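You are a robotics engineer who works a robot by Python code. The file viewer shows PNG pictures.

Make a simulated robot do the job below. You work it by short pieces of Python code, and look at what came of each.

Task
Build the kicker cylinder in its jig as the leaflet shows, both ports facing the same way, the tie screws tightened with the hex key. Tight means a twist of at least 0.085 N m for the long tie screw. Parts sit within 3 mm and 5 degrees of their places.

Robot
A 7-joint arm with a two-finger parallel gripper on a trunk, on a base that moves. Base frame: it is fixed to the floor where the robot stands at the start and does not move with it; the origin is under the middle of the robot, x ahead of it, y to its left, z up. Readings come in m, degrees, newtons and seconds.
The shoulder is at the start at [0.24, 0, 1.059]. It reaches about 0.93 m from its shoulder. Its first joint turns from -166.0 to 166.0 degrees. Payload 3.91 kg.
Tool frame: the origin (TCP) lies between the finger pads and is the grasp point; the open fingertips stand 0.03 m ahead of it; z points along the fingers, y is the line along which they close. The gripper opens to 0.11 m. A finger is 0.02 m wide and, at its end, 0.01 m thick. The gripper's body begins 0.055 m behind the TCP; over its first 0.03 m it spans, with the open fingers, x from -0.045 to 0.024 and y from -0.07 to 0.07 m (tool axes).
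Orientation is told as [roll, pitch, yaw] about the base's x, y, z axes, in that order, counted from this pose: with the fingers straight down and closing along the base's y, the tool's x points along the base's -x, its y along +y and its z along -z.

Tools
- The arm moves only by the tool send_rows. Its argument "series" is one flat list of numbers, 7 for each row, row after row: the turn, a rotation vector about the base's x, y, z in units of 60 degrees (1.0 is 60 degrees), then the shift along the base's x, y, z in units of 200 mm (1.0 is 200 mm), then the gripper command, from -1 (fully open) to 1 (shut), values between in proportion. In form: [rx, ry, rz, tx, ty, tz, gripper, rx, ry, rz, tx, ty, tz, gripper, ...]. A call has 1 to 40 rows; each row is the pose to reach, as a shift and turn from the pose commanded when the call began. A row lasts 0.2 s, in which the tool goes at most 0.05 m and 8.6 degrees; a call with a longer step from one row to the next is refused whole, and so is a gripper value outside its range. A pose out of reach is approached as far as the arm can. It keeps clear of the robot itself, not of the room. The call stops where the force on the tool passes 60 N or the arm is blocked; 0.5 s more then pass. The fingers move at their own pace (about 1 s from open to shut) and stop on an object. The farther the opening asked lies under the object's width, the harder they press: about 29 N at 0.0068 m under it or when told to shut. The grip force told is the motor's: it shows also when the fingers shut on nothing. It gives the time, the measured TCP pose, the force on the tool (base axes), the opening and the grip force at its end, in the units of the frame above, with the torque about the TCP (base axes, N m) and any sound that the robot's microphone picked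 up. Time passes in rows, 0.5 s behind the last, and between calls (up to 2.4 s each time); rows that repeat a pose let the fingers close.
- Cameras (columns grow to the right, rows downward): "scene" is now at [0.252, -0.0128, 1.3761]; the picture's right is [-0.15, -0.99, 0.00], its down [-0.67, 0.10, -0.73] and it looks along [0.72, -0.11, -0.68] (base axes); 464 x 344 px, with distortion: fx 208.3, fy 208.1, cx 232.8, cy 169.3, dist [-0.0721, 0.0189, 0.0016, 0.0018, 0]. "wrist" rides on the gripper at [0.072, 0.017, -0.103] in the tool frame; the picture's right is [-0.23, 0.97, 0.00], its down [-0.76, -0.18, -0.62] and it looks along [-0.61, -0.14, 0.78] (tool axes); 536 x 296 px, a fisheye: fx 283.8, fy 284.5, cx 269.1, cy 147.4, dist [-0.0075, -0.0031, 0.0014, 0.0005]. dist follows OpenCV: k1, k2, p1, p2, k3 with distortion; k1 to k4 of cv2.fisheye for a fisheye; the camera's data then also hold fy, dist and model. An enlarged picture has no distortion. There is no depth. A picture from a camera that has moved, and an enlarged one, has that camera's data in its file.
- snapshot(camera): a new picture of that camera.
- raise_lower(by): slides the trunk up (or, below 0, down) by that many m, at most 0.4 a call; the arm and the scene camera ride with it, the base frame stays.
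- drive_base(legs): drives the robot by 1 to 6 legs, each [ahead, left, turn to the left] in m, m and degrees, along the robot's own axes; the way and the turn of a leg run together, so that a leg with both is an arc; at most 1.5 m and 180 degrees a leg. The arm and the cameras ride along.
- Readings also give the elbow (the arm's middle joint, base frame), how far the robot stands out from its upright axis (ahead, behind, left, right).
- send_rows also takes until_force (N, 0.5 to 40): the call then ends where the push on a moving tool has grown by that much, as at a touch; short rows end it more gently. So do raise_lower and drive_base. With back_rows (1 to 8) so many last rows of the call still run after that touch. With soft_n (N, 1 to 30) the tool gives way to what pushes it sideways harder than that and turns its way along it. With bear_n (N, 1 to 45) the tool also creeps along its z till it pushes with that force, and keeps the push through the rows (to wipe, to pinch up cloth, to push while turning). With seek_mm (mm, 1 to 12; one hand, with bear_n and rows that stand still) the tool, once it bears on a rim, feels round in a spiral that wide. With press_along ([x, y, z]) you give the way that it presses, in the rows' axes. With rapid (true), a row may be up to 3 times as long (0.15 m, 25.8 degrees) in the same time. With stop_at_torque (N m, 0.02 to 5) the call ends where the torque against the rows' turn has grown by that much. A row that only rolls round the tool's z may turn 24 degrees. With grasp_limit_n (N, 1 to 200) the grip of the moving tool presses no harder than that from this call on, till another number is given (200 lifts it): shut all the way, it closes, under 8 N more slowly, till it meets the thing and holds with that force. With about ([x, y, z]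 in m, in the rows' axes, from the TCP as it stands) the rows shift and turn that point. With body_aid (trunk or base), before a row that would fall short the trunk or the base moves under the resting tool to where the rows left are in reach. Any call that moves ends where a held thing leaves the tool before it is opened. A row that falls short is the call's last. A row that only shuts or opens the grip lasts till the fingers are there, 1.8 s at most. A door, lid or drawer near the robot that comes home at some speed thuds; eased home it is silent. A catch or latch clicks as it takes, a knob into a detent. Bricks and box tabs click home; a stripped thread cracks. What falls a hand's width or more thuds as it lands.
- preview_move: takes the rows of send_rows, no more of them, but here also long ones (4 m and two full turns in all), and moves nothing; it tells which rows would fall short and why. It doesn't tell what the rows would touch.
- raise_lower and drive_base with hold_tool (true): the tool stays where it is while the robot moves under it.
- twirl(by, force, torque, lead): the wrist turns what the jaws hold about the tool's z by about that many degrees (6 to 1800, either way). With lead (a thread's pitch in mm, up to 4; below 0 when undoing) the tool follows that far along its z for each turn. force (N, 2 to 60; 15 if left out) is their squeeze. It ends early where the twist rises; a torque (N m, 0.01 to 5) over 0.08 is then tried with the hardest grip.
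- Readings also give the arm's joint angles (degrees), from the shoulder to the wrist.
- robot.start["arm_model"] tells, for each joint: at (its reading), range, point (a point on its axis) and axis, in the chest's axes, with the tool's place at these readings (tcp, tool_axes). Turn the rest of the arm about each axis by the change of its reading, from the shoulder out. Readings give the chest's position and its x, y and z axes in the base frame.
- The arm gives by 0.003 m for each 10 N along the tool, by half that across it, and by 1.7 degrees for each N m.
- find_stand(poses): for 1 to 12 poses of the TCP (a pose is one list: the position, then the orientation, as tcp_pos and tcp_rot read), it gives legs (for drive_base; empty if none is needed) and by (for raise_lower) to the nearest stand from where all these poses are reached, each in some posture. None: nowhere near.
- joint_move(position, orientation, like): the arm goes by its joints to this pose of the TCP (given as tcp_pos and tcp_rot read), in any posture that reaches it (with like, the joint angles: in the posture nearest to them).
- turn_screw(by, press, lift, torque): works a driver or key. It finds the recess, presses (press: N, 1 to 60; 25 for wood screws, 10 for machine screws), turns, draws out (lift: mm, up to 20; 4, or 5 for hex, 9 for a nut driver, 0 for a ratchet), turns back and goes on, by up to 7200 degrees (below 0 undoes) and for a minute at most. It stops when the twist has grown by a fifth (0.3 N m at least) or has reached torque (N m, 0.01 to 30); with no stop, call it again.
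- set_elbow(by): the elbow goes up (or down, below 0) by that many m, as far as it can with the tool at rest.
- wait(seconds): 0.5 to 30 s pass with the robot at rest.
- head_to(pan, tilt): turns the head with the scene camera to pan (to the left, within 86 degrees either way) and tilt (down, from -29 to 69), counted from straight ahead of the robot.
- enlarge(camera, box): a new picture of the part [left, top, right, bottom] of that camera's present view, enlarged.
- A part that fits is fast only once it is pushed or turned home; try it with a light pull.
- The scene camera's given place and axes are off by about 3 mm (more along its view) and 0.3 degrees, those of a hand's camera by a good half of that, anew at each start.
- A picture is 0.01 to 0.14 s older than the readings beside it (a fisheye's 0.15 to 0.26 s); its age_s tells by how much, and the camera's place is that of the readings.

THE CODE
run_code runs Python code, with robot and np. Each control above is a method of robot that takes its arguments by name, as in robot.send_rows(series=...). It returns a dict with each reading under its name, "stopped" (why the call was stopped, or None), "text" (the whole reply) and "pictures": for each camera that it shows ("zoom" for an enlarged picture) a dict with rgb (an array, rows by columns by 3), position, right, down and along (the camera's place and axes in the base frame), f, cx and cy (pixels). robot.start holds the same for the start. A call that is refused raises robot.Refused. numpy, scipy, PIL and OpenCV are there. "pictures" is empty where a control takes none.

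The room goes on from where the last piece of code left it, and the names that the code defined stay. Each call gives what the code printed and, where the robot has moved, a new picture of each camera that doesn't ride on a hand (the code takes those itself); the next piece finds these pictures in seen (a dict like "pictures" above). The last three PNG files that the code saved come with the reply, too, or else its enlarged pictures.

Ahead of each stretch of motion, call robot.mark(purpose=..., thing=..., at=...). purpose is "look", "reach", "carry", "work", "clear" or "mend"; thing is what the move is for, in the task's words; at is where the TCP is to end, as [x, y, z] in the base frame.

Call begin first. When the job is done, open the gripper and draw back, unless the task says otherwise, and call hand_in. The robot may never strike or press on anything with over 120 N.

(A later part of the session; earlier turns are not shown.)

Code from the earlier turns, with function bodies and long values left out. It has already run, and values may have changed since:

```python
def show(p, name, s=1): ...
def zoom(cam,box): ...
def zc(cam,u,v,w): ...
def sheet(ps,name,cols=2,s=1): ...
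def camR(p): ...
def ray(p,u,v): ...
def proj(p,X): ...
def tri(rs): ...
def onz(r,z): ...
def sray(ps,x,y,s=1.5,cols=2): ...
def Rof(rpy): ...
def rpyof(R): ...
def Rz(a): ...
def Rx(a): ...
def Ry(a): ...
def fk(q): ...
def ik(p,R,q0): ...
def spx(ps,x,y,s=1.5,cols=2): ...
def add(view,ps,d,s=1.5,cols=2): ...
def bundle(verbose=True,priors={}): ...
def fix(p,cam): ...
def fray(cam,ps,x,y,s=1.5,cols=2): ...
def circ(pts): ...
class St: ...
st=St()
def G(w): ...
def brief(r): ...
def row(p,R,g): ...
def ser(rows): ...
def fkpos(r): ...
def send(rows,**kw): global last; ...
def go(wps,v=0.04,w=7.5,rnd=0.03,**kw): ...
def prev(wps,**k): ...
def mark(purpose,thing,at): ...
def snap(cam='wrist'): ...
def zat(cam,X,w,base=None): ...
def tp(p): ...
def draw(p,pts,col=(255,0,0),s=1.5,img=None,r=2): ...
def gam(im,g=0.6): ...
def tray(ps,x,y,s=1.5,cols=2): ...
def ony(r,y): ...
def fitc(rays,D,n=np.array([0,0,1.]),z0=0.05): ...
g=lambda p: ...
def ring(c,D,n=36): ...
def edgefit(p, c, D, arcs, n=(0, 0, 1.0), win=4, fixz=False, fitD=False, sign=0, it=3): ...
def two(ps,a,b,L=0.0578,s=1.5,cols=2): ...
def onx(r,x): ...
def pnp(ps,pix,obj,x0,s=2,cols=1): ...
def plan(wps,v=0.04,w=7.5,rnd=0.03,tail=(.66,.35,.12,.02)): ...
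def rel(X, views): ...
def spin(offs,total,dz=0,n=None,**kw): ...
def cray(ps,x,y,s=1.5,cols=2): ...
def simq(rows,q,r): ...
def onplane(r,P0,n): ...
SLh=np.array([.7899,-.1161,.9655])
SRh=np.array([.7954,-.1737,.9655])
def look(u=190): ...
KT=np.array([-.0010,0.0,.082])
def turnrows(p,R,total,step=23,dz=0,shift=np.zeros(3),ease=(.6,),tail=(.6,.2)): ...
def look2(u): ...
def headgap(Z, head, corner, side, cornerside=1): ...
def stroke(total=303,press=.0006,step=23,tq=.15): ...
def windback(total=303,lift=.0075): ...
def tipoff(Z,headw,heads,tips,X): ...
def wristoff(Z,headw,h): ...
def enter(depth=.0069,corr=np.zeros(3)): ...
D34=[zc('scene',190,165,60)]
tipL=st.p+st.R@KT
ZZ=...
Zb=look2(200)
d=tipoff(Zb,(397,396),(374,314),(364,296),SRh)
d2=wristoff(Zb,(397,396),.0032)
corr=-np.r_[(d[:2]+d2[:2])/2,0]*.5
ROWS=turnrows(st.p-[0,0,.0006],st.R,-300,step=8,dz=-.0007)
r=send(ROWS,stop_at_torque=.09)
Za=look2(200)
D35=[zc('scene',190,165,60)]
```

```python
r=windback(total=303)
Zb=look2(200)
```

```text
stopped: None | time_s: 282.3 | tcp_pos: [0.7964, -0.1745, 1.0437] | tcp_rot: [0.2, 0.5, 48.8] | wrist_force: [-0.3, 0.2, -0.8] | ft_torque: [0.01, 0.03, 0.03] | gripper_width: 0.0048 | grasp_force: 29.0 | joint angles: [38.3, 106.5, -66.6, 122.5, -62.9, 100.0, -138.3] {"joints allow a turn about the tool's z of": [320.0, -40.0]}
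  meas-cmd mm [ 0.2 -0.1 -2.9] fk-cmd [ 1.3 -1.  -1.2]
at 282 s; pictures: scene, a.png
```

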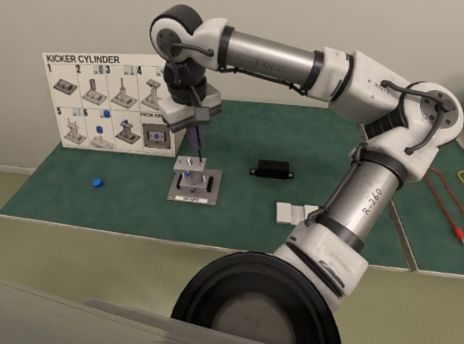

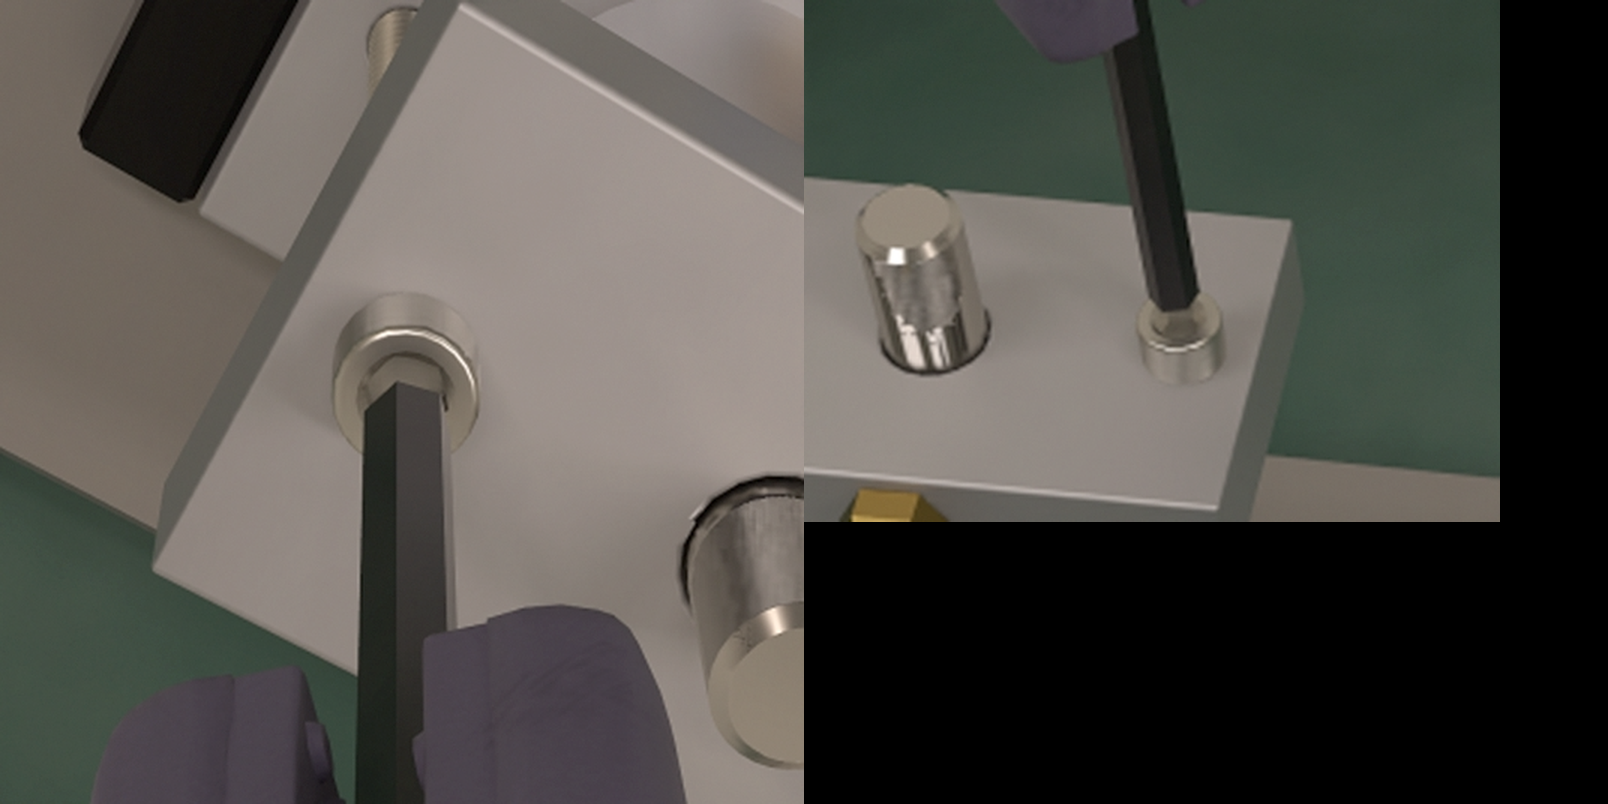

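```python
r=enter(depth=.0070)
assert not r['stopped'] and r['wrist_force'][2]<5
PA=st.p.copy(); RA=st.R.copy()
def tighten(total,step,tq,press=.0004,dz=-.0001):
    p=st.p-[0,0,press]; Rn=st.R.copy()
    r=send(turnrows(p,Rn,-total,step=step,dz=dz,ease=(),tail=()),stop_at_torque=tq)
    if r['stopped']:
        a=(rpyof(Rn)[2]-r['tcp_rot'][2]+20)%360-20; st.R=Rz(-a)@Rn; st.p=p+Rn@KT-st.R@KT+[0,0,dz*a/total]; print('turned',a)
    return r
r=tighten(120,3,.13); Za=look2(200)
D36=[zc('scene',190,165,60)]; sheet([gam(D35[0]['rgb'],.8),gam(D36[0]['rgb'],.8)],'b.png',2,2)
```

```text
stopped: None | time_s: 283.5 | tcp_pos: [0.7971, -0.1756, 1.0378] | tcp_rot: [0.2, 0.5, 48.7] | wrist_force: [0.9, 0.0, -0.3] | ft_torque: [-0.01, -0.04, -0.02] | gripper_width: 0.0048 | grasp_force: 29.3 | joint angles: [38.4, 106.0, -67.3, 123.2, -63.5, 99.5, -138.0] {"joints allow a turn about the tool's z of": [320.0, -40.0]}
  meas-cmd mm [ 0.9 -1.2 -1.8] fk-cmd [ 0.3 -1.5 -1. ]
stopped: None | time_s: 291.8 | tcp_pos: [0.7974, -0.1752, 1.0374] | tcp_rot: [-0.1, 0.6, -71.1] | wrist_force: [-0.5, -0.3, 0.5] | ft_torque: [-0.06, 0.09, -0.01] | gripper_width: 0.0048 | grasp_force: 29.4 | joint angles: [41.0, 111.2, -69.4, 123.4, -60.9, 93.8, -20.9] {"joints allow a turn about the tool's z of": [200.0, -160.0]}
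  meas-cmd mm [ 0.8 -1.2 -1.7] fk-cmd [-2.3 -0.5 -2.1]
at 292 s; pictures: scene, a.png, b.png
```

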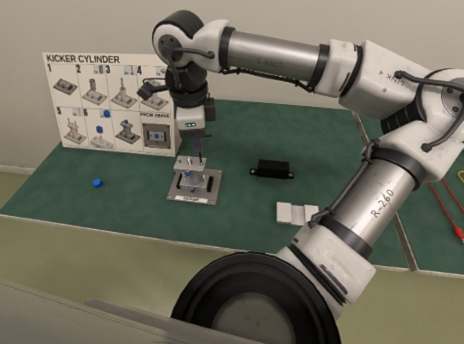

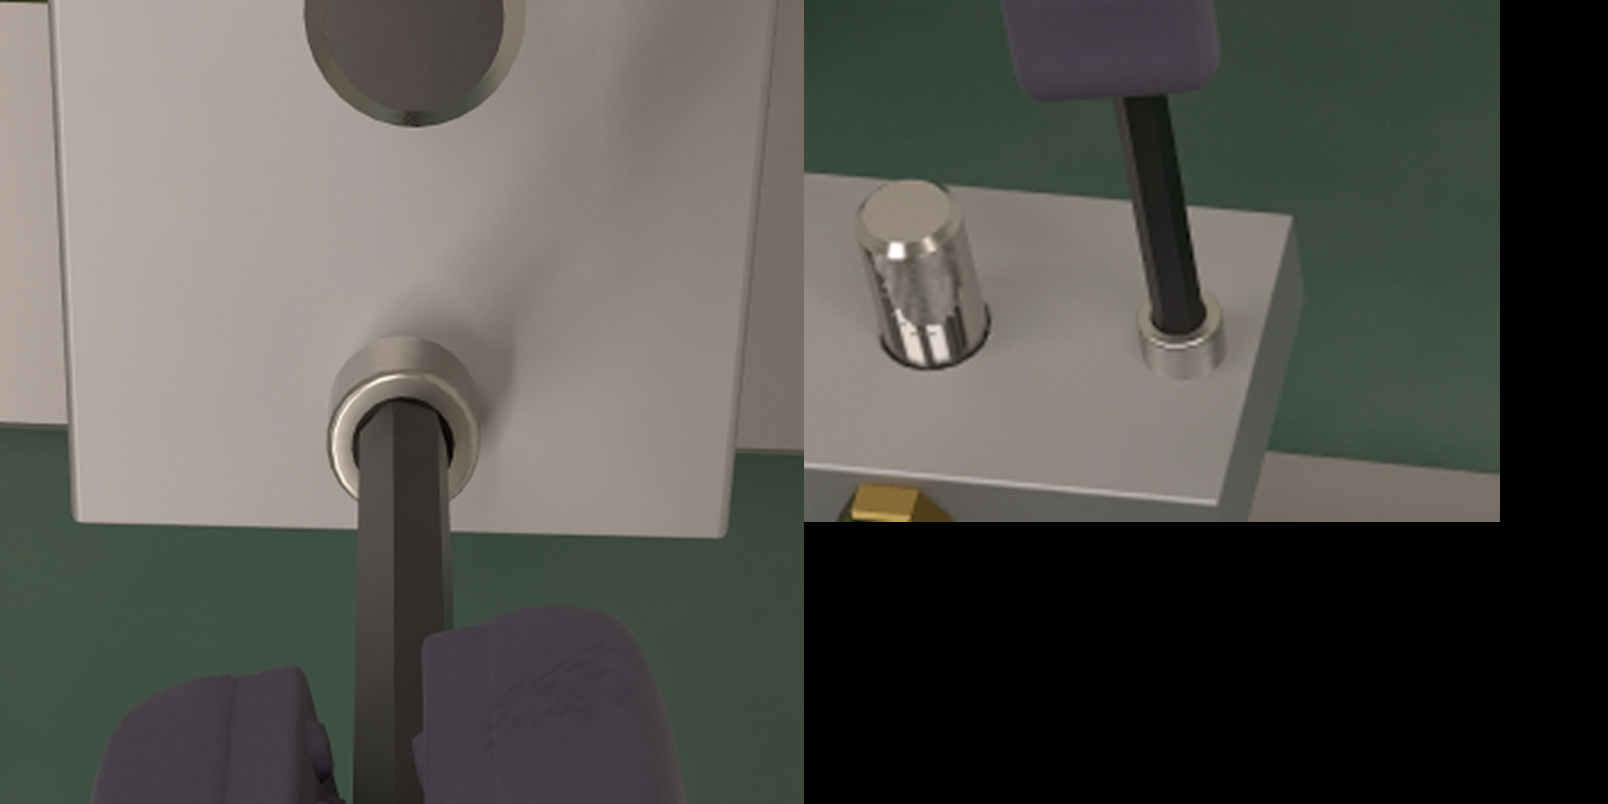

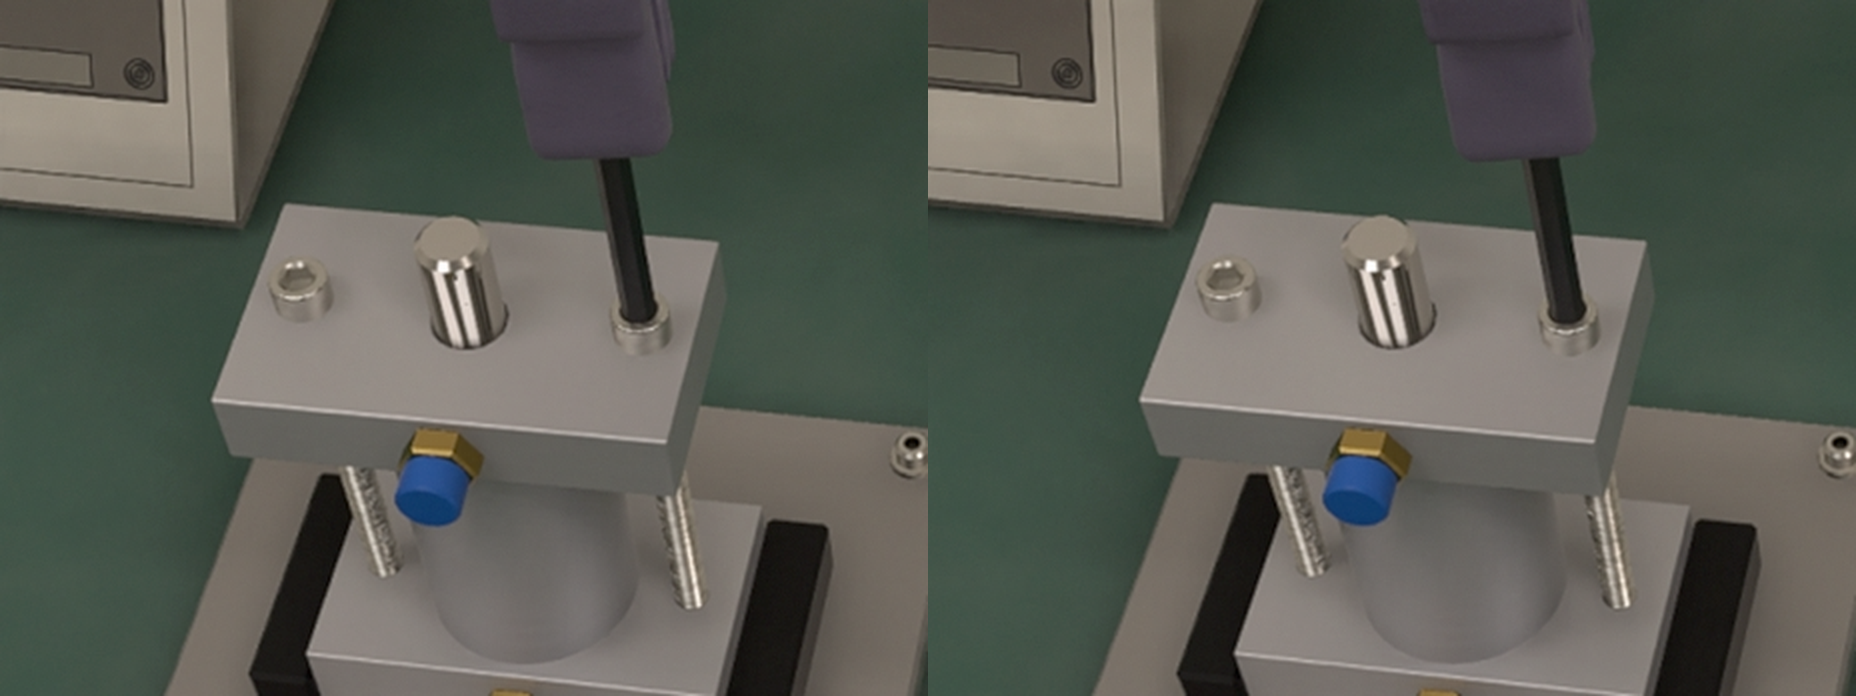

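```python
r=tighten(190,4.75,.13,press=.0003,dz=-.0002); Za=look2(200)
D37=[zc('scene',190,165,60)]; sheet([gam(D36[0]['rgb'],.8),gam(D37[0]['rgb'],.8)],'b.png',2,2); print(r['text'])
```

```text
stopped: stopped in row 20: the torque grew by the amount asked; the commanded pose is now the measured one | time_s: 296.5 | tcp_pos: [0.7972, -0.1747, 1.0375] | tcp_rot: [-0.4, 0.3, -160.4] | wrist_force: [0.1, 0.6, 0.6] | ft_torque: [0.01, 0.02, -0.01] | gripper_width: 0.0048 | grasp_force: 28.7 | joint angles: [40.7, 110.3, -69.0, 123.6, -61.7, 94.7, 68.9] {"joints allow a turn about the tool's z of": [110.0, -250.0], 'stopped in row 20': 'the torque grew by the amount asked; the commanded pose is now the measured one'}
  (command re-read from the measured pose)
turned 89.3051841066148
time_s: 296.5
tcp_pos: [0.7972, -0.1747, 1.0375]
tcp_rot: [-0.4, 0.3, -160.4]
wrist_force: [0.1, 0.6, 0.6]
ft_torque: [0.01, 0.02, -0.01]
gripper_width: 0.0048
grasp_force: 28.7
joint angles: [40.7, 110.3, -69.0, 123.6, -61.7, 94.7, 68.9]
elbow: [0.7559, -0.5313, 1.1956]
joints allow a turn about the tool's z of: [110.0, -250.0]
trunk travel left (down, up): [-0.573, 0.11]
robot x, y, heading: [0.2428, -0.3417, 0.6]
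stands out: [0.658, 0.34, 0.34, 0.34]
chest position: [0.3778, -0.3433, 1.0563]
chest axes: [[1.0, 0.0083, 0.0], [-0.0083, 1.0, 0.0001], [0.0, -0.0001, 1.0]]
head pan, tilt: [12.0, 52.0]
stopped in row 20: the torque grew by the amount asked; the commanded pose is now the measured one
at 297 s; pictures: scene, a.png, b.png
```

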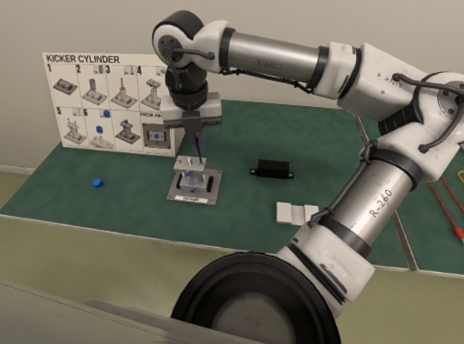

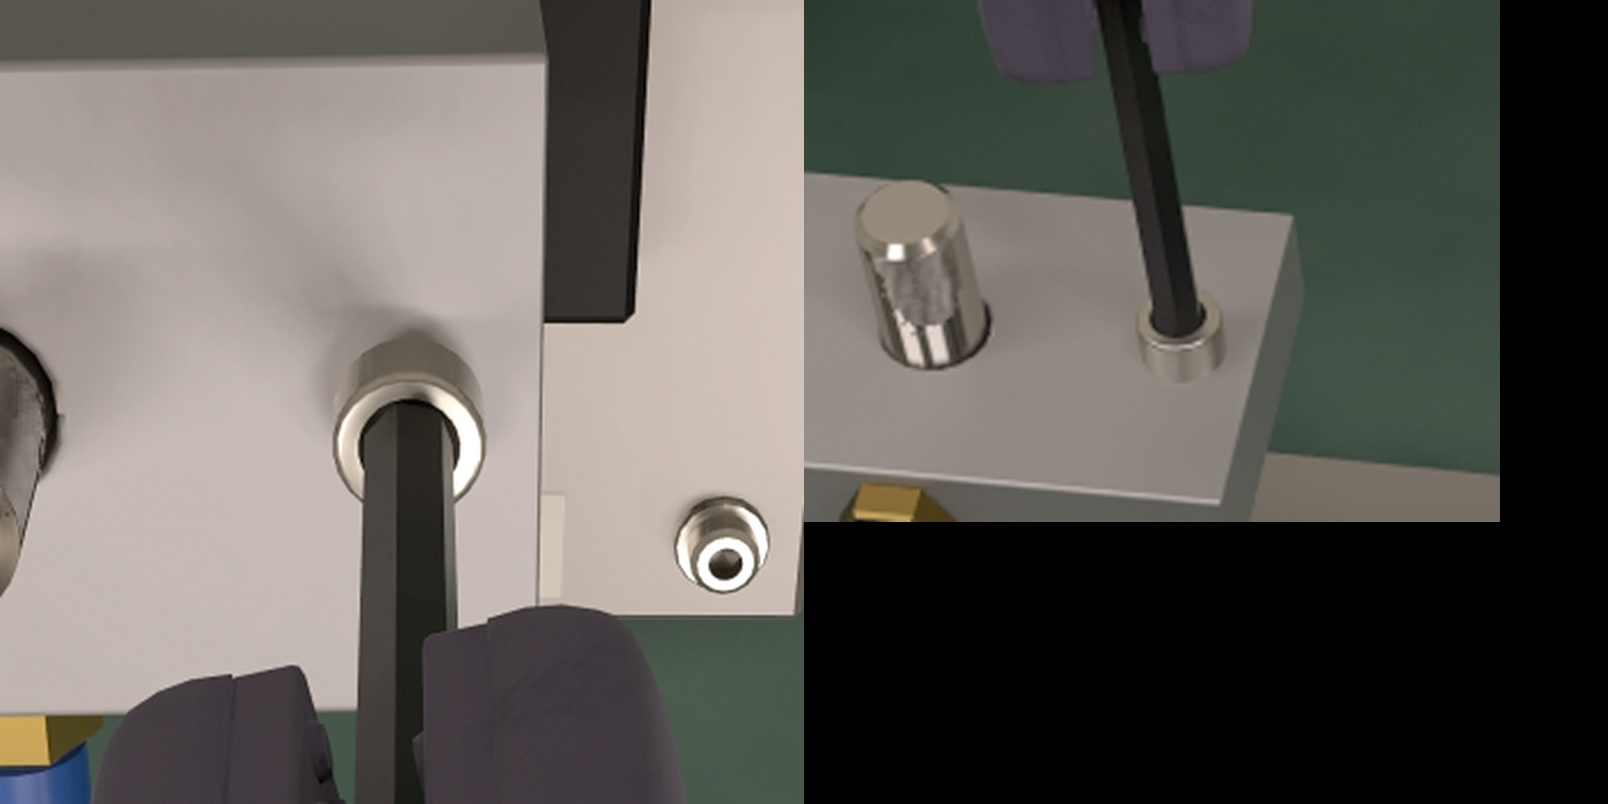

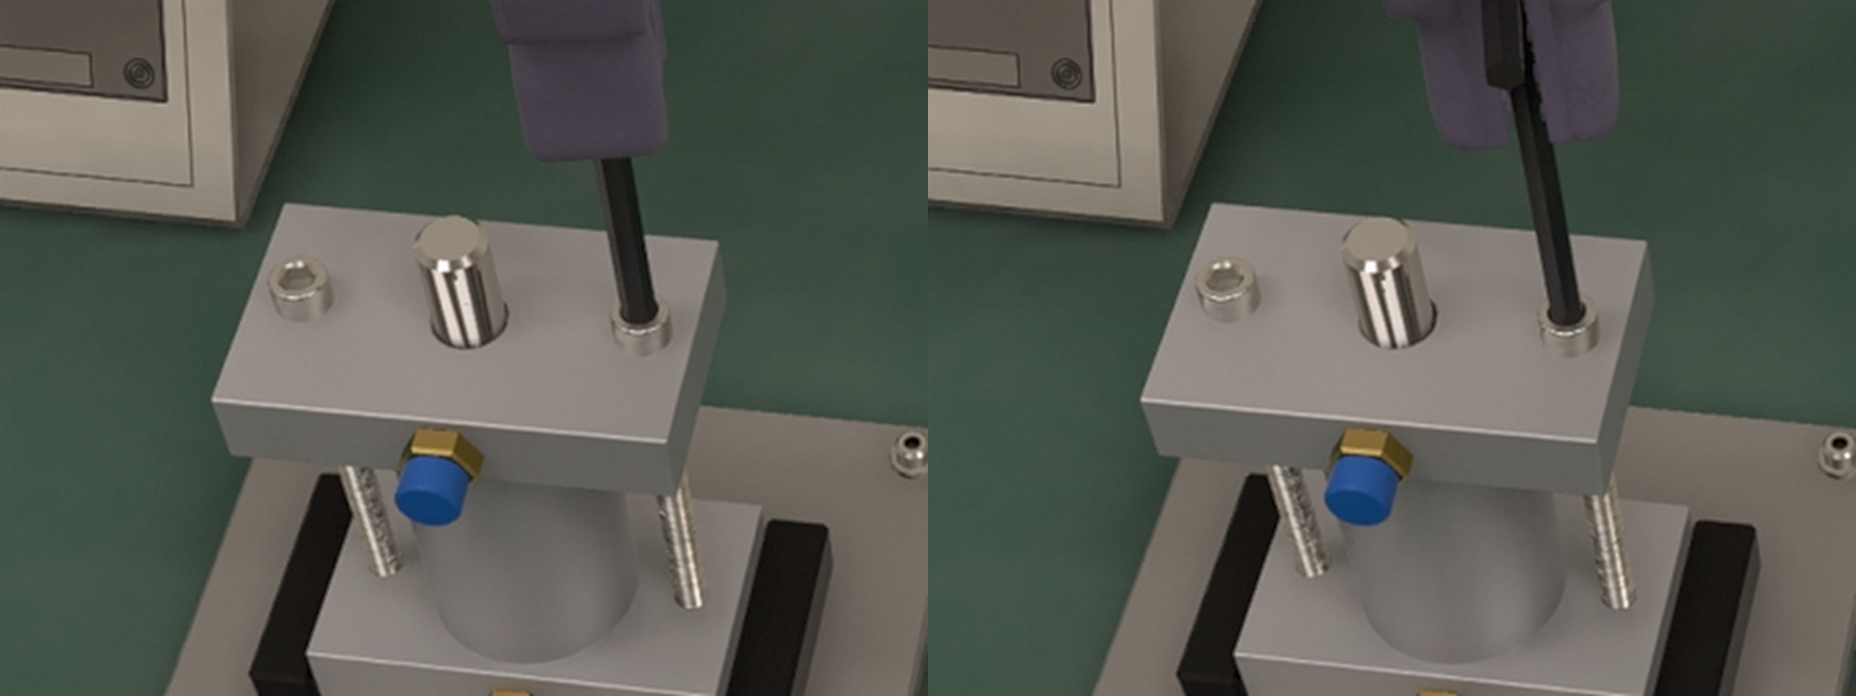

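```python
r=tighten(16,1,.16,press=0,dz=0); Za=look2(200)
W38=snap(); C38=[zat('wrist',SLh-[0,0,.0045],70,W38)]; sheet([C38[0]['rgb']],'b.png',1,1.5)
```

```text
stopped: stopped in row 11: the torque grew by the amount asked; the commanded pose is now the measured one | time_s: 300.7 | tcp_pos: [0.7973, -0.1746, 1.0376] | tcp_rot: [-0.5, 0.3, -169.8] | wrist_force: [0.5, 0.3, 1.2] | ft_torque: [0.02, 0.0, 0.12] | gripper_width: 0.0048 | grasp_force: 28.9 | joint angles: [41.4, 112.1, -69.8, 123.5, -60.7, 92.9, 77.3] {"joints allow a turn about the tool's z of": [100.0, -260.0], 'stopped in row 11': 'the torque grew by the amount asked; the commanded pose is now the measured one'}
  (command re-read from the measured pose)
turned 9.400000000000006
at 301 s; pictures: scene, a.png, b.png
```

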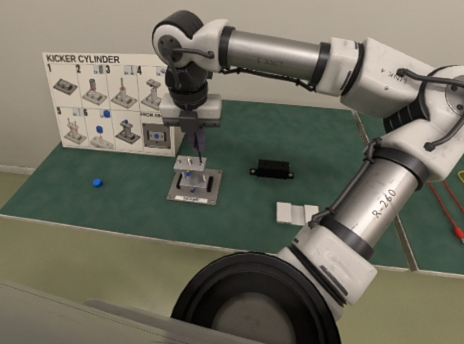

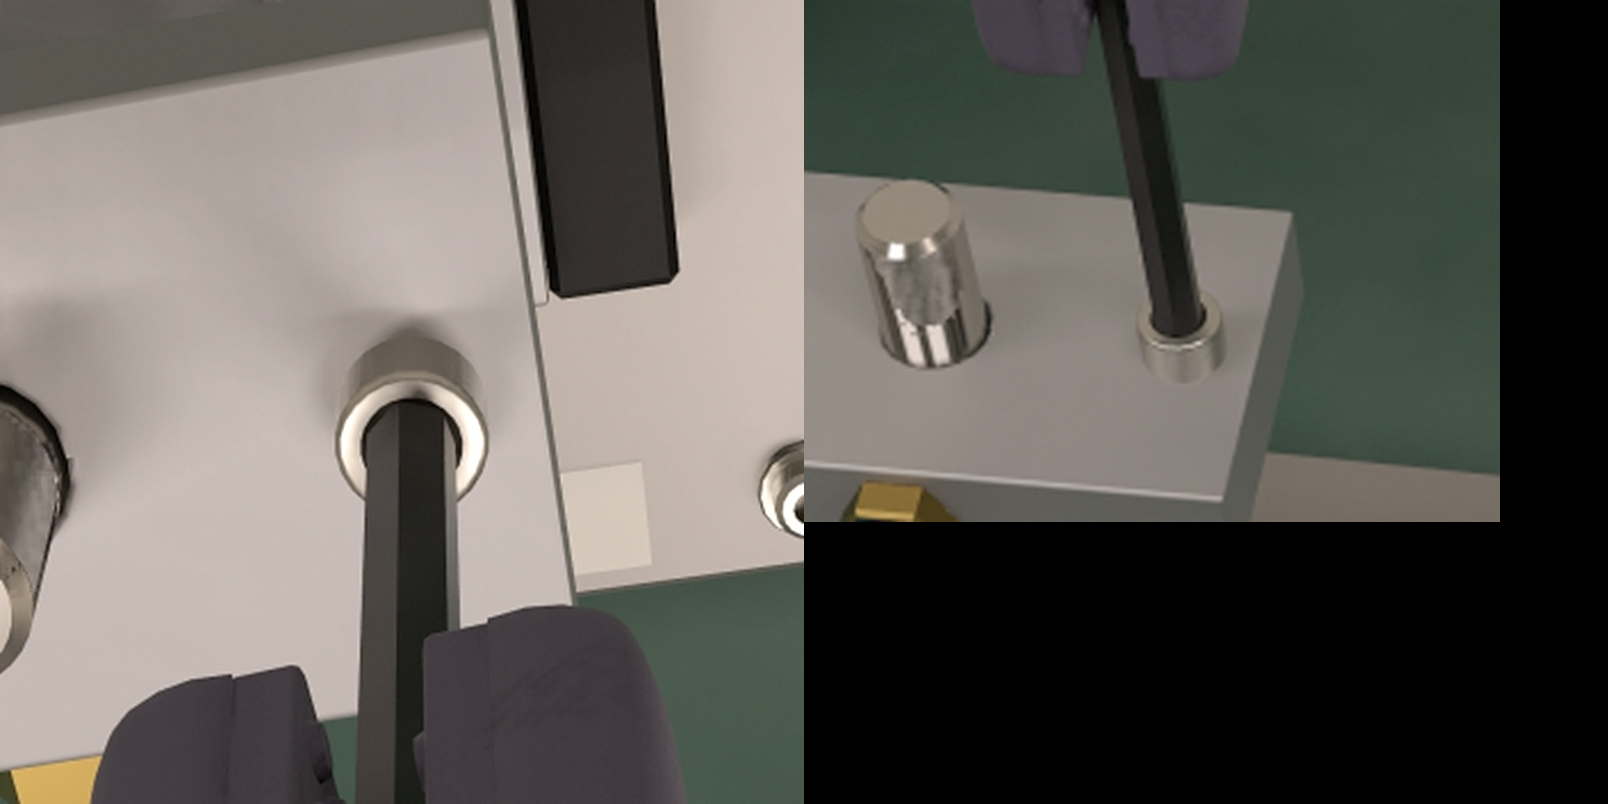

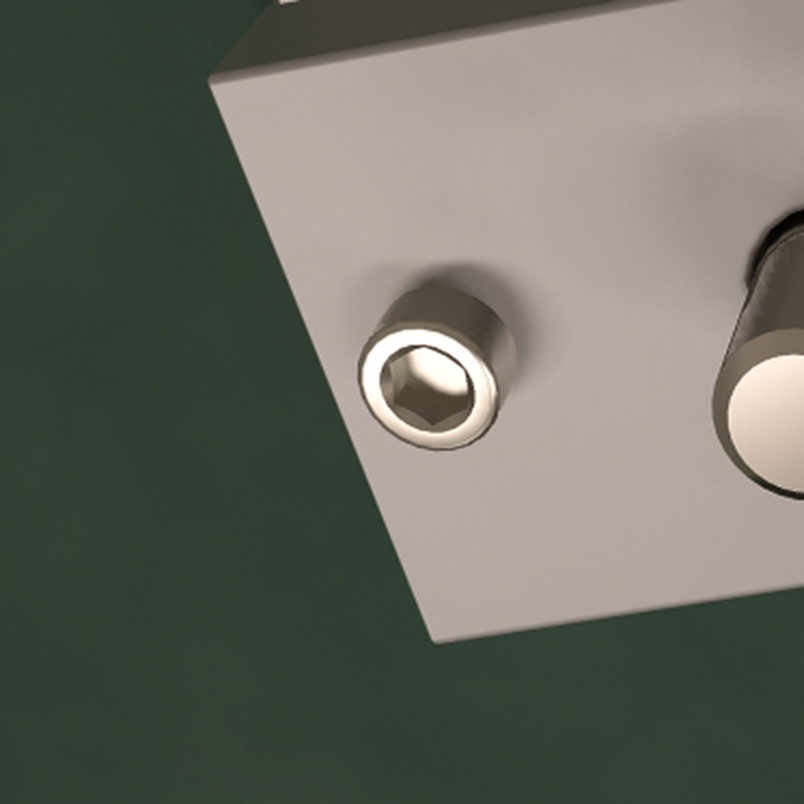

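```python
cs=np.array([onz(cray(C38,*a,cols=1),.9607) for a in[(421,348),(461,369),(468,408),(434,427),(394,407),(387,367)]]); ce=cs.mean(0)
angs=np.degrees(np.arctan2(cs[:,1]-ce[1],cs[:,0]-ce[0]))%60; am=(np.degrees(np.angle(np.exp(6j*np.radians(angs)).mean()))/6)%60; print(ce,angs,am)
assert 45<am<60
ya=rpyof(st.R)[2]; tot=am-ya; print(tot)
c0=st.p+st.R@KT; c1=np.array([.7906,-.1164,tipL[2]+.0075]); Rn=st.R.copy()
def at(c,a): Rk=Rz(a)@Rn; return (np.array(c)-Rk@KT,Rk,1.0)
rows=[at(c0,2.5),at(c0+[0,0,.005],3),at(c0+[0,0,.015],3),at(c0+[0,0,.027],10)]
n=10
for k in range(1,n+1):
    s=k/n; e=s*s*(3-2*s); c=c0+(c1-c0)*e; c[2]=c0[2]+.032; rows.append(at(c,10+(tot-14)*s))
rows+=[at(c1+[0,0,dz],tot) for dz in(.014,.005,.001,0)]
mark('carry','hex key',rows[-1][0])
r=send(rows); Zb=look2(180)
```

```text
[ 0.7905 -0.1169  0.9607] [55.6013 55.5917 56.7029 55.6649 55.8884 55.7933] 55.87359129599696
225.67359129599694
Traceback (most recent call last):
  File "code80", line 14, in <module>
    r=send(rows); Zb=look2(180)
  File "code10", line 41, in send
    r=robot.send_rows(series=ser(rows),**kw); last=r; brief(r)
Refused: row 5 steps farther than a row can; nothing moved
at 301 s; pictures: scene
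```

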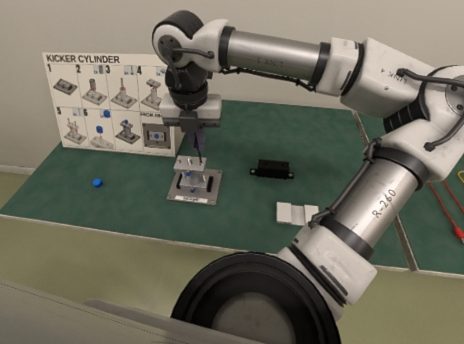

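```python
rows=[at(c0,2.5),at(c0+[0,0,.005],3),at(c0+[0,0,.015],4),at(c0+[0,0,.027],12)]
n=6
for k in range(1,n+1):
    s=k/n; e=s*s*(3-2*s); c=c0+(c1-c0)*e; c[2]=c0[2]+(.032 if k<n else .028); rows.append(at(c,12+8.3*k))
a=12+8.3*n
for dz in(.011,.004,0): a+=8.3; rows.append(at(c1+[0,0,dz],a))
rows+=turnrows(rows[-1][0],rows[-1][1],tot-a,ease=(.7,),tail=(.6,.2,.02))
r=send(rows); Zb=look2(180)
```

```text
stopped: None | time_s: 305.3 | tcp_pos: [0.7917, -0.1178, 1.0475] | tcp_rot: [-0.2, 0.2, 55.9] | wrist_force: [0.1, 0.5, 0.3] | ft_torque: [-0.02, -0.01, 0.01] | gripper_width: 0.0048 | grasp_force: 28.7 | joint angles: [26.7, 104.4, -67.2, 118.1, -66.1, 102.6, -138.5] {"joints allow a turn about the tool's z of": [320.0, -30.0]}
  meas-cmd mm [ 1.4 -1.2  0.8] fk-cmd [-1.3 -0.3 -1.7]
at 305 s; pictures: scene, a.png
```

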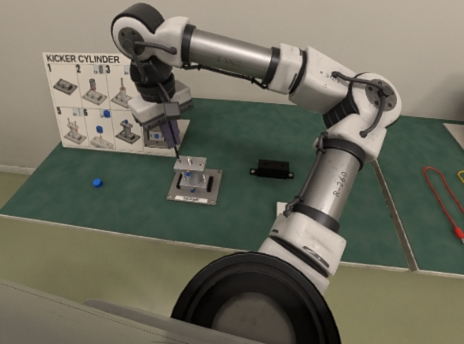

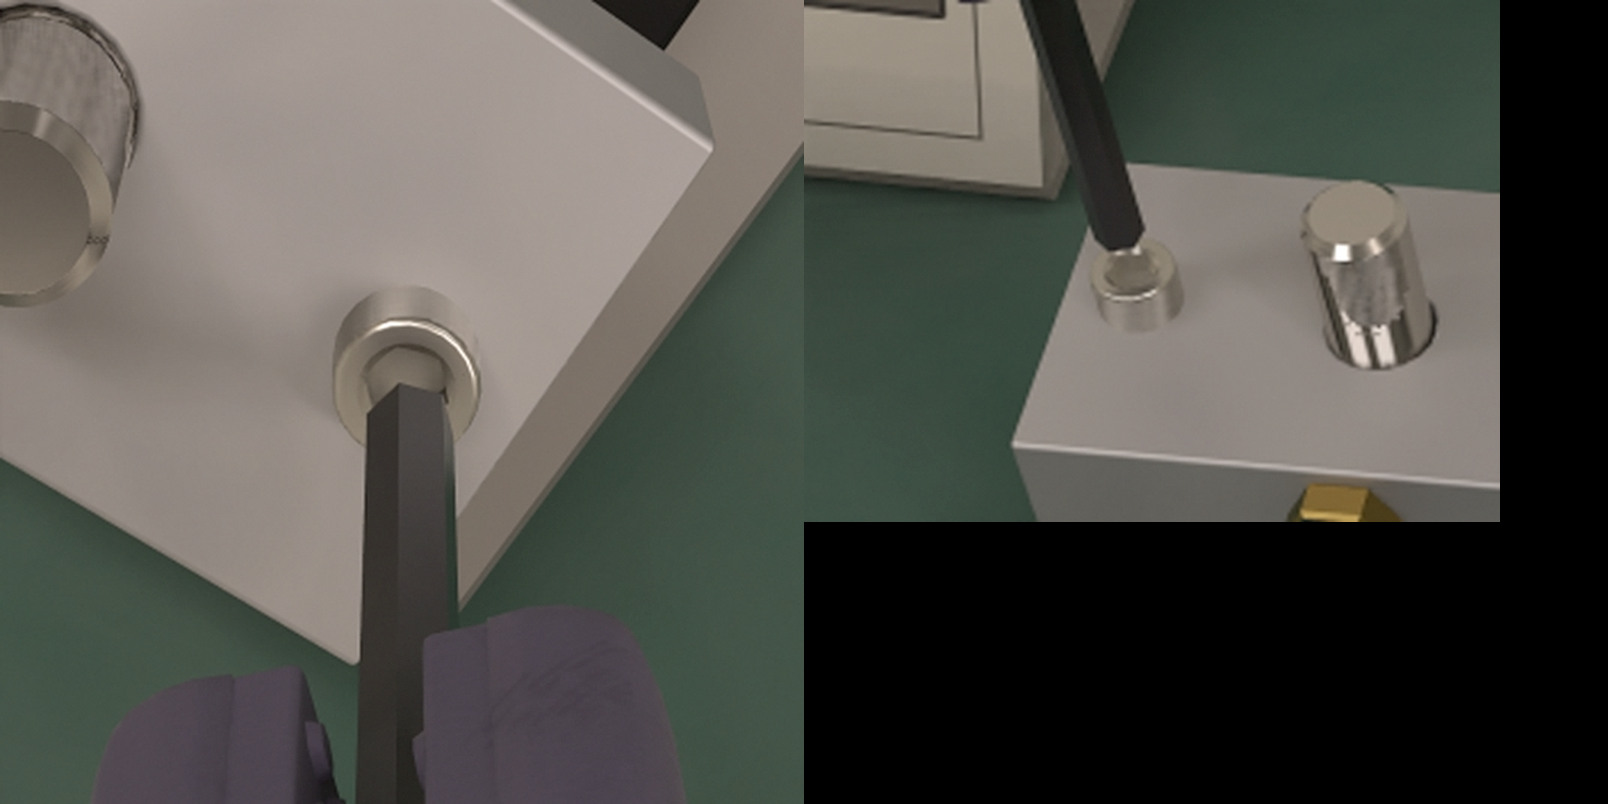

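```python
d,e=rel(SLh,[(cray([Zb[0]],407,390,cols=1),cray([Zb[0]],410.5,424,cols=1)),(fray('s',[Zb[1]],330,270,cols=1),fray('s',[Zb[1]],316,233,cols=1))]); print(d,e)
print('tip in tool',onz(tray([Zb[0]],410.5,424,cols=1),.0815))
corr=-np.r_[d[:2],0]*.7; assert np.linalg.norm(corr)<.001
mark('work','left tie screw with the hex key',st.p-[0,0,.01])
r=enter(depth=min(d[2]+.0036,.010),corr=corr); Zc=look2(180)
assert r['wrist_force'][2]<5 and r['tcp_pos'][2]<1.040
r=tighten(200,5,.12,press=.0003,dz=-.0005); Za=look2(180)
sheet([gam(p['rgb'],.8) for p in Zc+Za],'a.png',2,1.5)
```

```text
[-0.0007 -0.0002  0.0072] [0.09, 0.09]
tip in tool [-0.0014  0.0003  0.0815]
stopped: stopped in row 4: the force on the tool changed by as much as was asked; the commanded pose now lies on the row's line, as far along as the tool got | time_s: 306.5 | tcp_pos: [0.7915, -0.117, 1.0417] | tcp_rot: [-0.2, 0.1, 55.7] | wrist_force: [0.1, 0.1, 1.0] | ft_torque: [0.0, 0.01, 0.04] | gripper_width: 0.0048 | grasp_force: 28.7 | joint angles: [26.8, 104.0, -67.6, 118.5, -66.6, 102.3, -138.3] {"joints allow a turn about the tool's z of": [320.0, -30.0], 'stopped in row 4': "the force on the tool changed by as much as was asked; the commanded pose now lies on the row's line, as far along as the tool got"}
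  (command re-read from the measured pose)
Traceback (most recent call last):
  File "code82", line 7, in <module>
    assert r['wrist_force'][2]<5 and r['tcp_pos'][2]<1.040
           ^^^^^^^^^^^^^^^^^^^^^^^^^^^^^^^^^^^^^^^^^^^^^^^
AssertionError
at 306 s; pictures: scene, a.png
```

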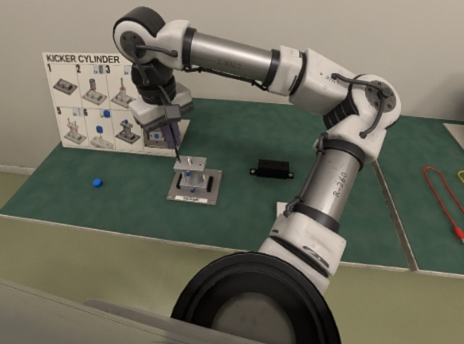

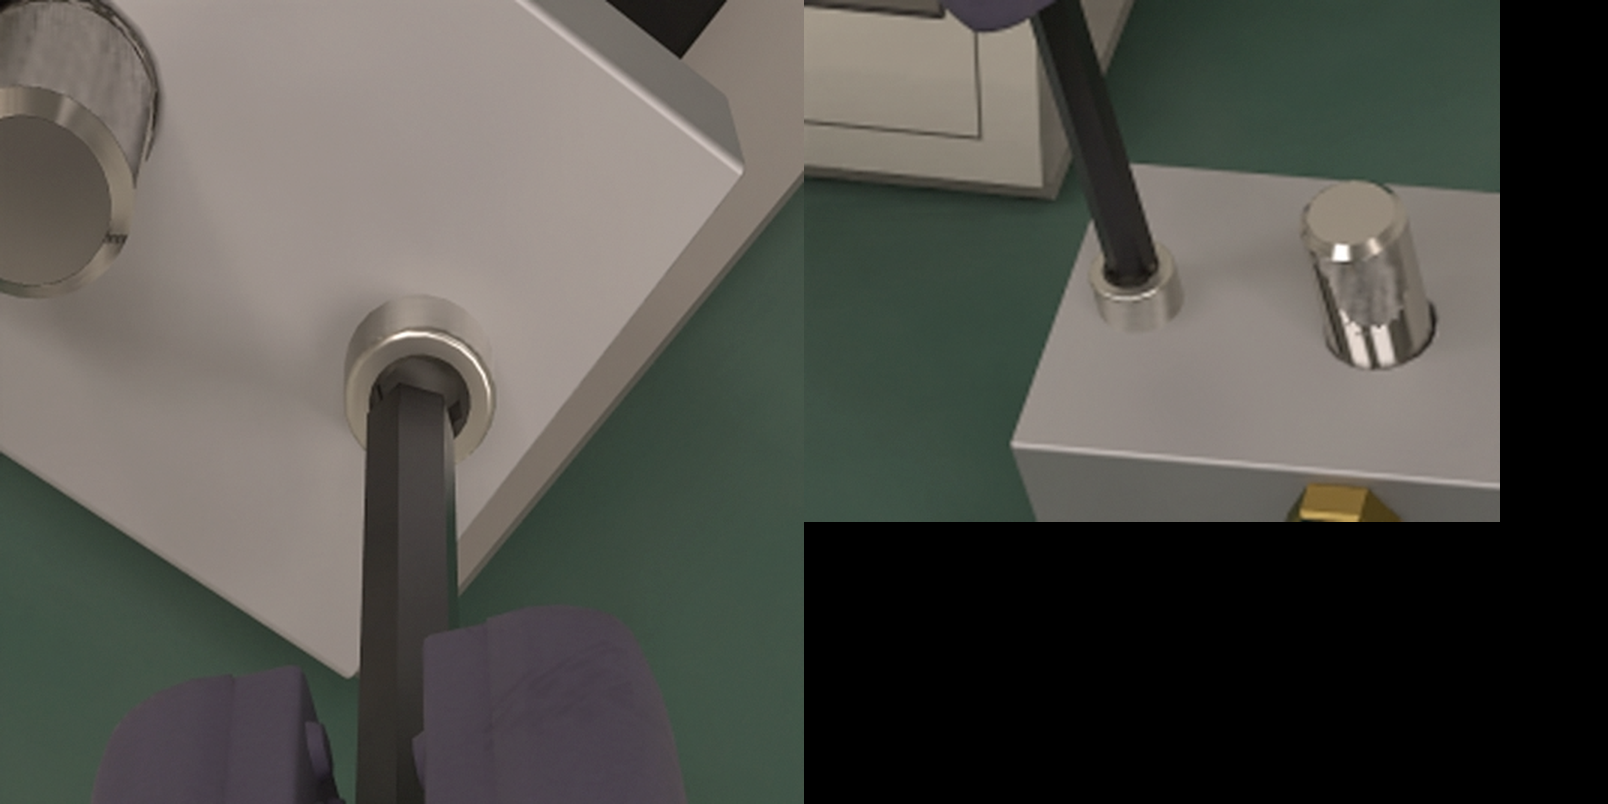

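```python
Zc=look2(180)
KT=np.array([-.0013,.0003,.082])
def wristoff(Z,headw,h,tipw=(410.5,424)):
    a=onz(tray([Z[0]],*headw,cols=1),.082+h); b=onz(tray([Z[0]],*tipw,cols=1),.082); d=st.R@(b-a); print('wrist: tip-head mm',np.round(1000*d,2)); return d
d2=wristoff(Zc,(420.5,401),0.0); corr=-np.r_[d2[:2],0]
mark('mend','left tie screw with the hex key',st.p+corr)
p=st.p.copy(); Rn=st.R.copy()
r=send([(p+[0,0,.0015],Rn,1.0),(p+corr*.9+[0,0,.002],Rn,1.0),(p+corr+[0,0,.0018],Rn,1.0)])
Zb=look2(180); sheet([gam(p['rgb'],.8) for p in Zc+Zb],'a.png',2,1.5)
```

```text
wrist: tip-head mm [ 1.57  0.58 -0.01]
stopped: None | time_s: 307.2 | tcp_pos: [0.7903, -0.1193, 1.0438] | tcp_rot: [-0.2, 0.1, 56.2] | wrist_force: [-0.1, -0.2, 0.5] | ft_torque: [-0.03, 0.01, 0.0] | gripper_width: 0.0048 | grasp_force: 28.9 | joint angles: [27.0, 104.1, -67.1, 118.7, -66.3, 102.5, -138.6] {"joints allow a turn about the tool's z of": [320.0, -30.0]}
  meas-cmd mm [ 1.1 -2.3 -0.1] fk-cmd [-1.5 -1.5 -0.6]
at 307 s; pictures: scene, a.png
```

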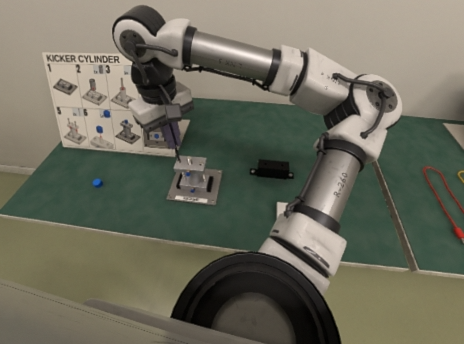

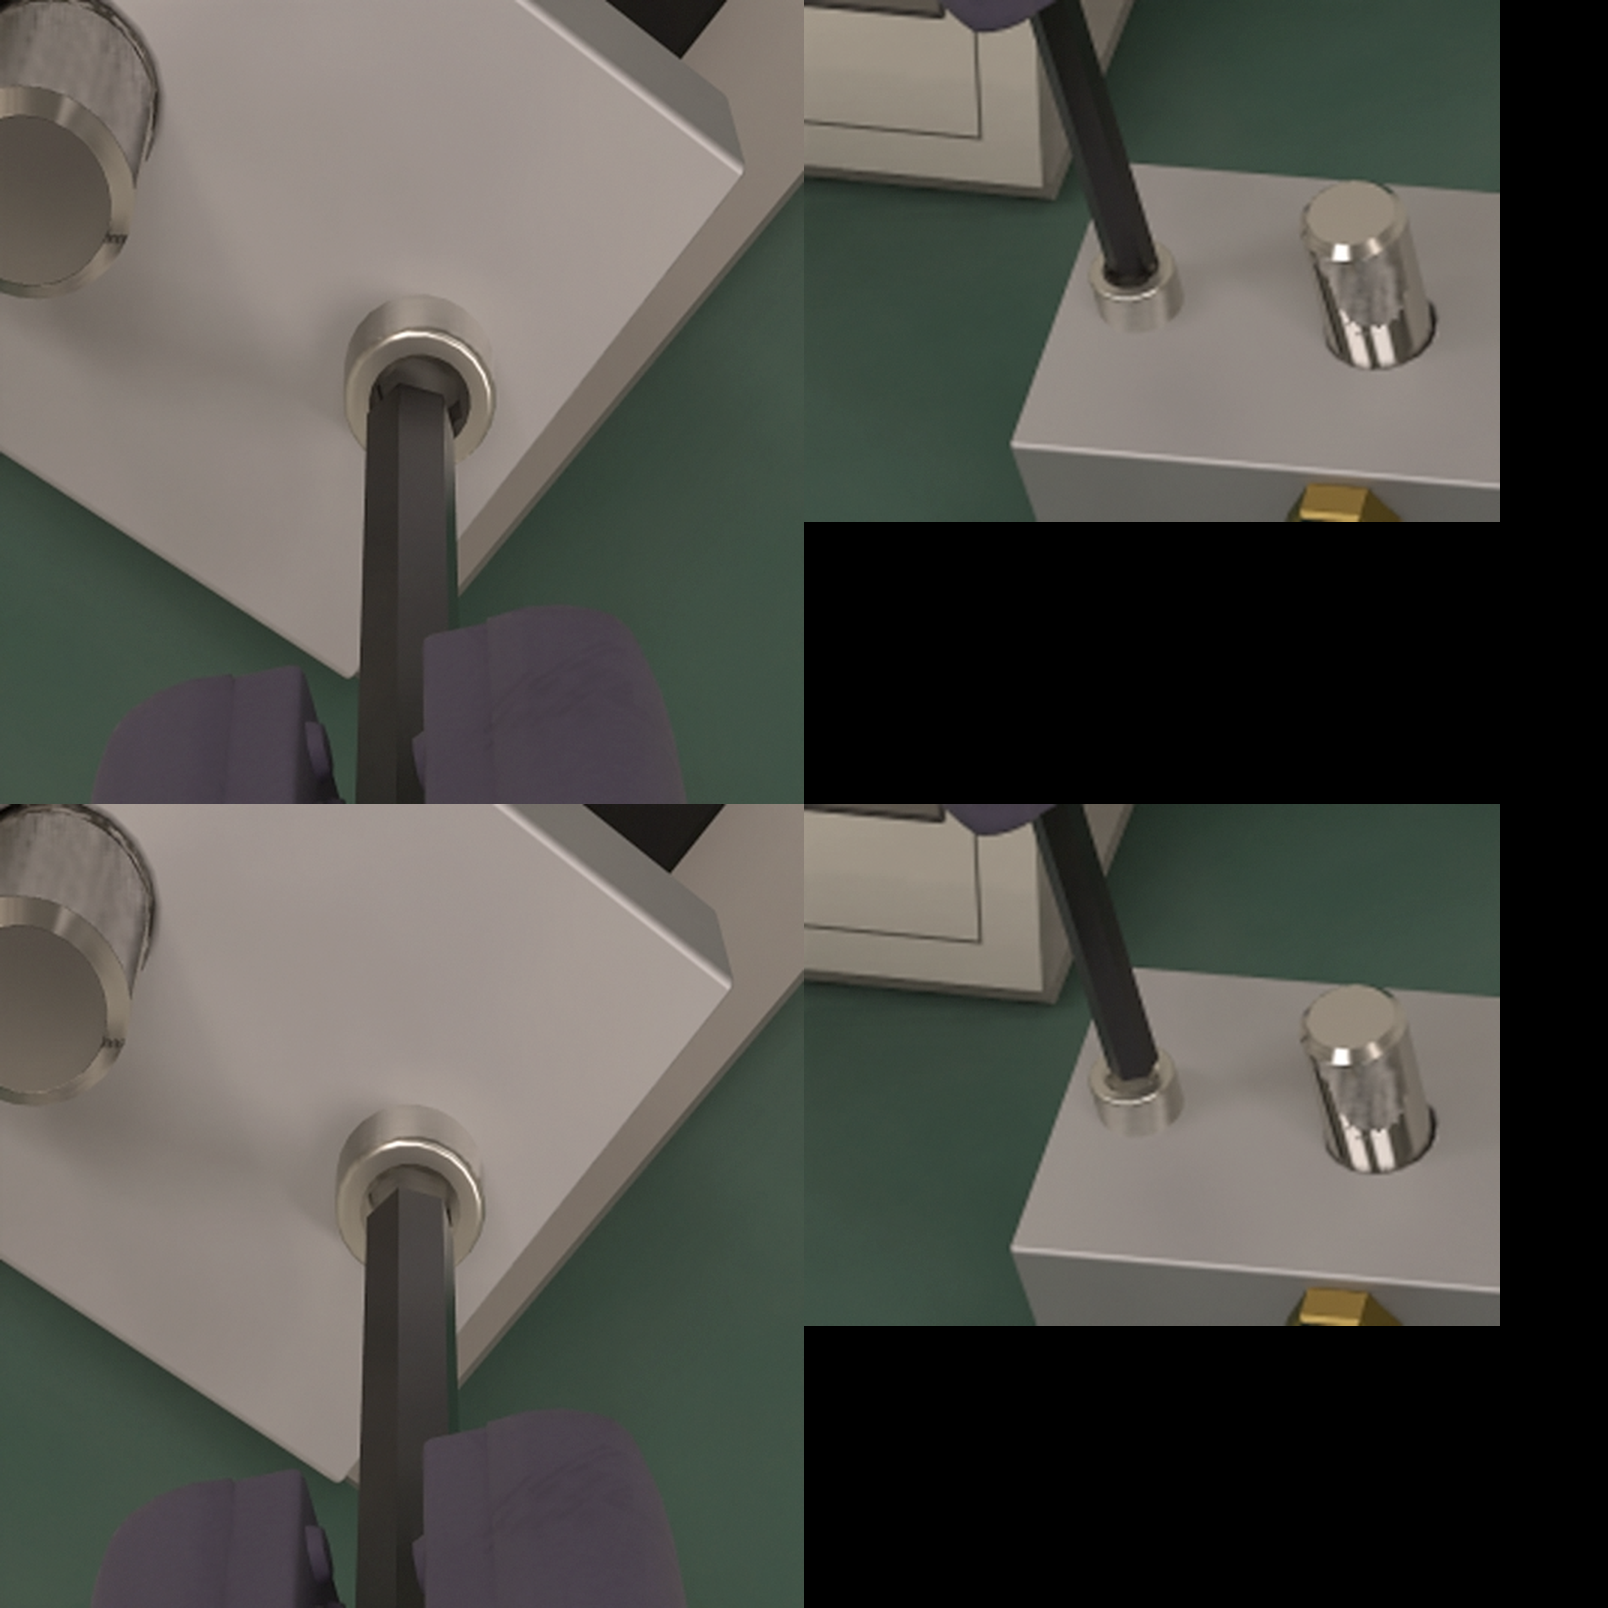

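```python
d2=wristoff(Zb,(410,407),0.002); corr=-np.r_[d2[:2],0]*.7
mark('work','left tie screw with the hex key',st.p-[0,0,.006])
r=enter(depth=.0056,corr=corr); Zc=look2(180)
assert r['wrist_force'][2]<5 and r['tcp_pos'][2]<1.0402
r=tighten(200,5,.12,press=.0003,dz=-.0005); Za=look2(180)
sheet([gam(p['rgb'],.8) for p in Zc+Za],'a.png',2,1.5)
```

```text
wrist: tip-head mm [0.24 0.26 2.  ]
stopped: None | time_s: 308.5 | tcp_pos: [0.7899, -0.1177, 1.038] | tcp_rot: [-0.5, -0.1, 56.2] | wrist_force: [1.5, 0.5, 1.5] | ft_torque: [0.07, -0.2, -0.04] | gripper_width: 0.0048 | grasp_force: 28.9 | joint angles: [27.0, 103.7, -67.7, 119.3, -67.0, 102.0, -138.3] {"joints allow a turn about the tool's z of": [320.0, -30.0]}
  meas-cmd mm [ 0.8 -0.6 -0.3] fk-cmd [-1.6 -0.6 -1.2]
stopped: stopped in row 22: the torque grew by the amount asked; the commanded pose is now the measured one | time_s: 315.0 | tcp_pos: [0.7896, -0.1167, 1.0383] | tcp_rot: [0.2, 0.3, -49.7] | wrist_force: [-0.3, 0.9, 0.0] | ft_torque: [0.04, -0.06, 0.0] | gripper_width: 0.0048 | grasp_force: 28.8 | joint angles: [29.9, 110.9, -71.5, 119.1, -62.7, 94.6, -35.9] {"joints allow a turn about the tool's z of": [210.0, -140.0], 'stopped in row 22': 'the torque grew by the amount asked; the commanded pose is now the measured one'}
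  (command re-read from the measured pose)
turned 105.57359129599692
at 315 s; pictures: scene, a.png
```

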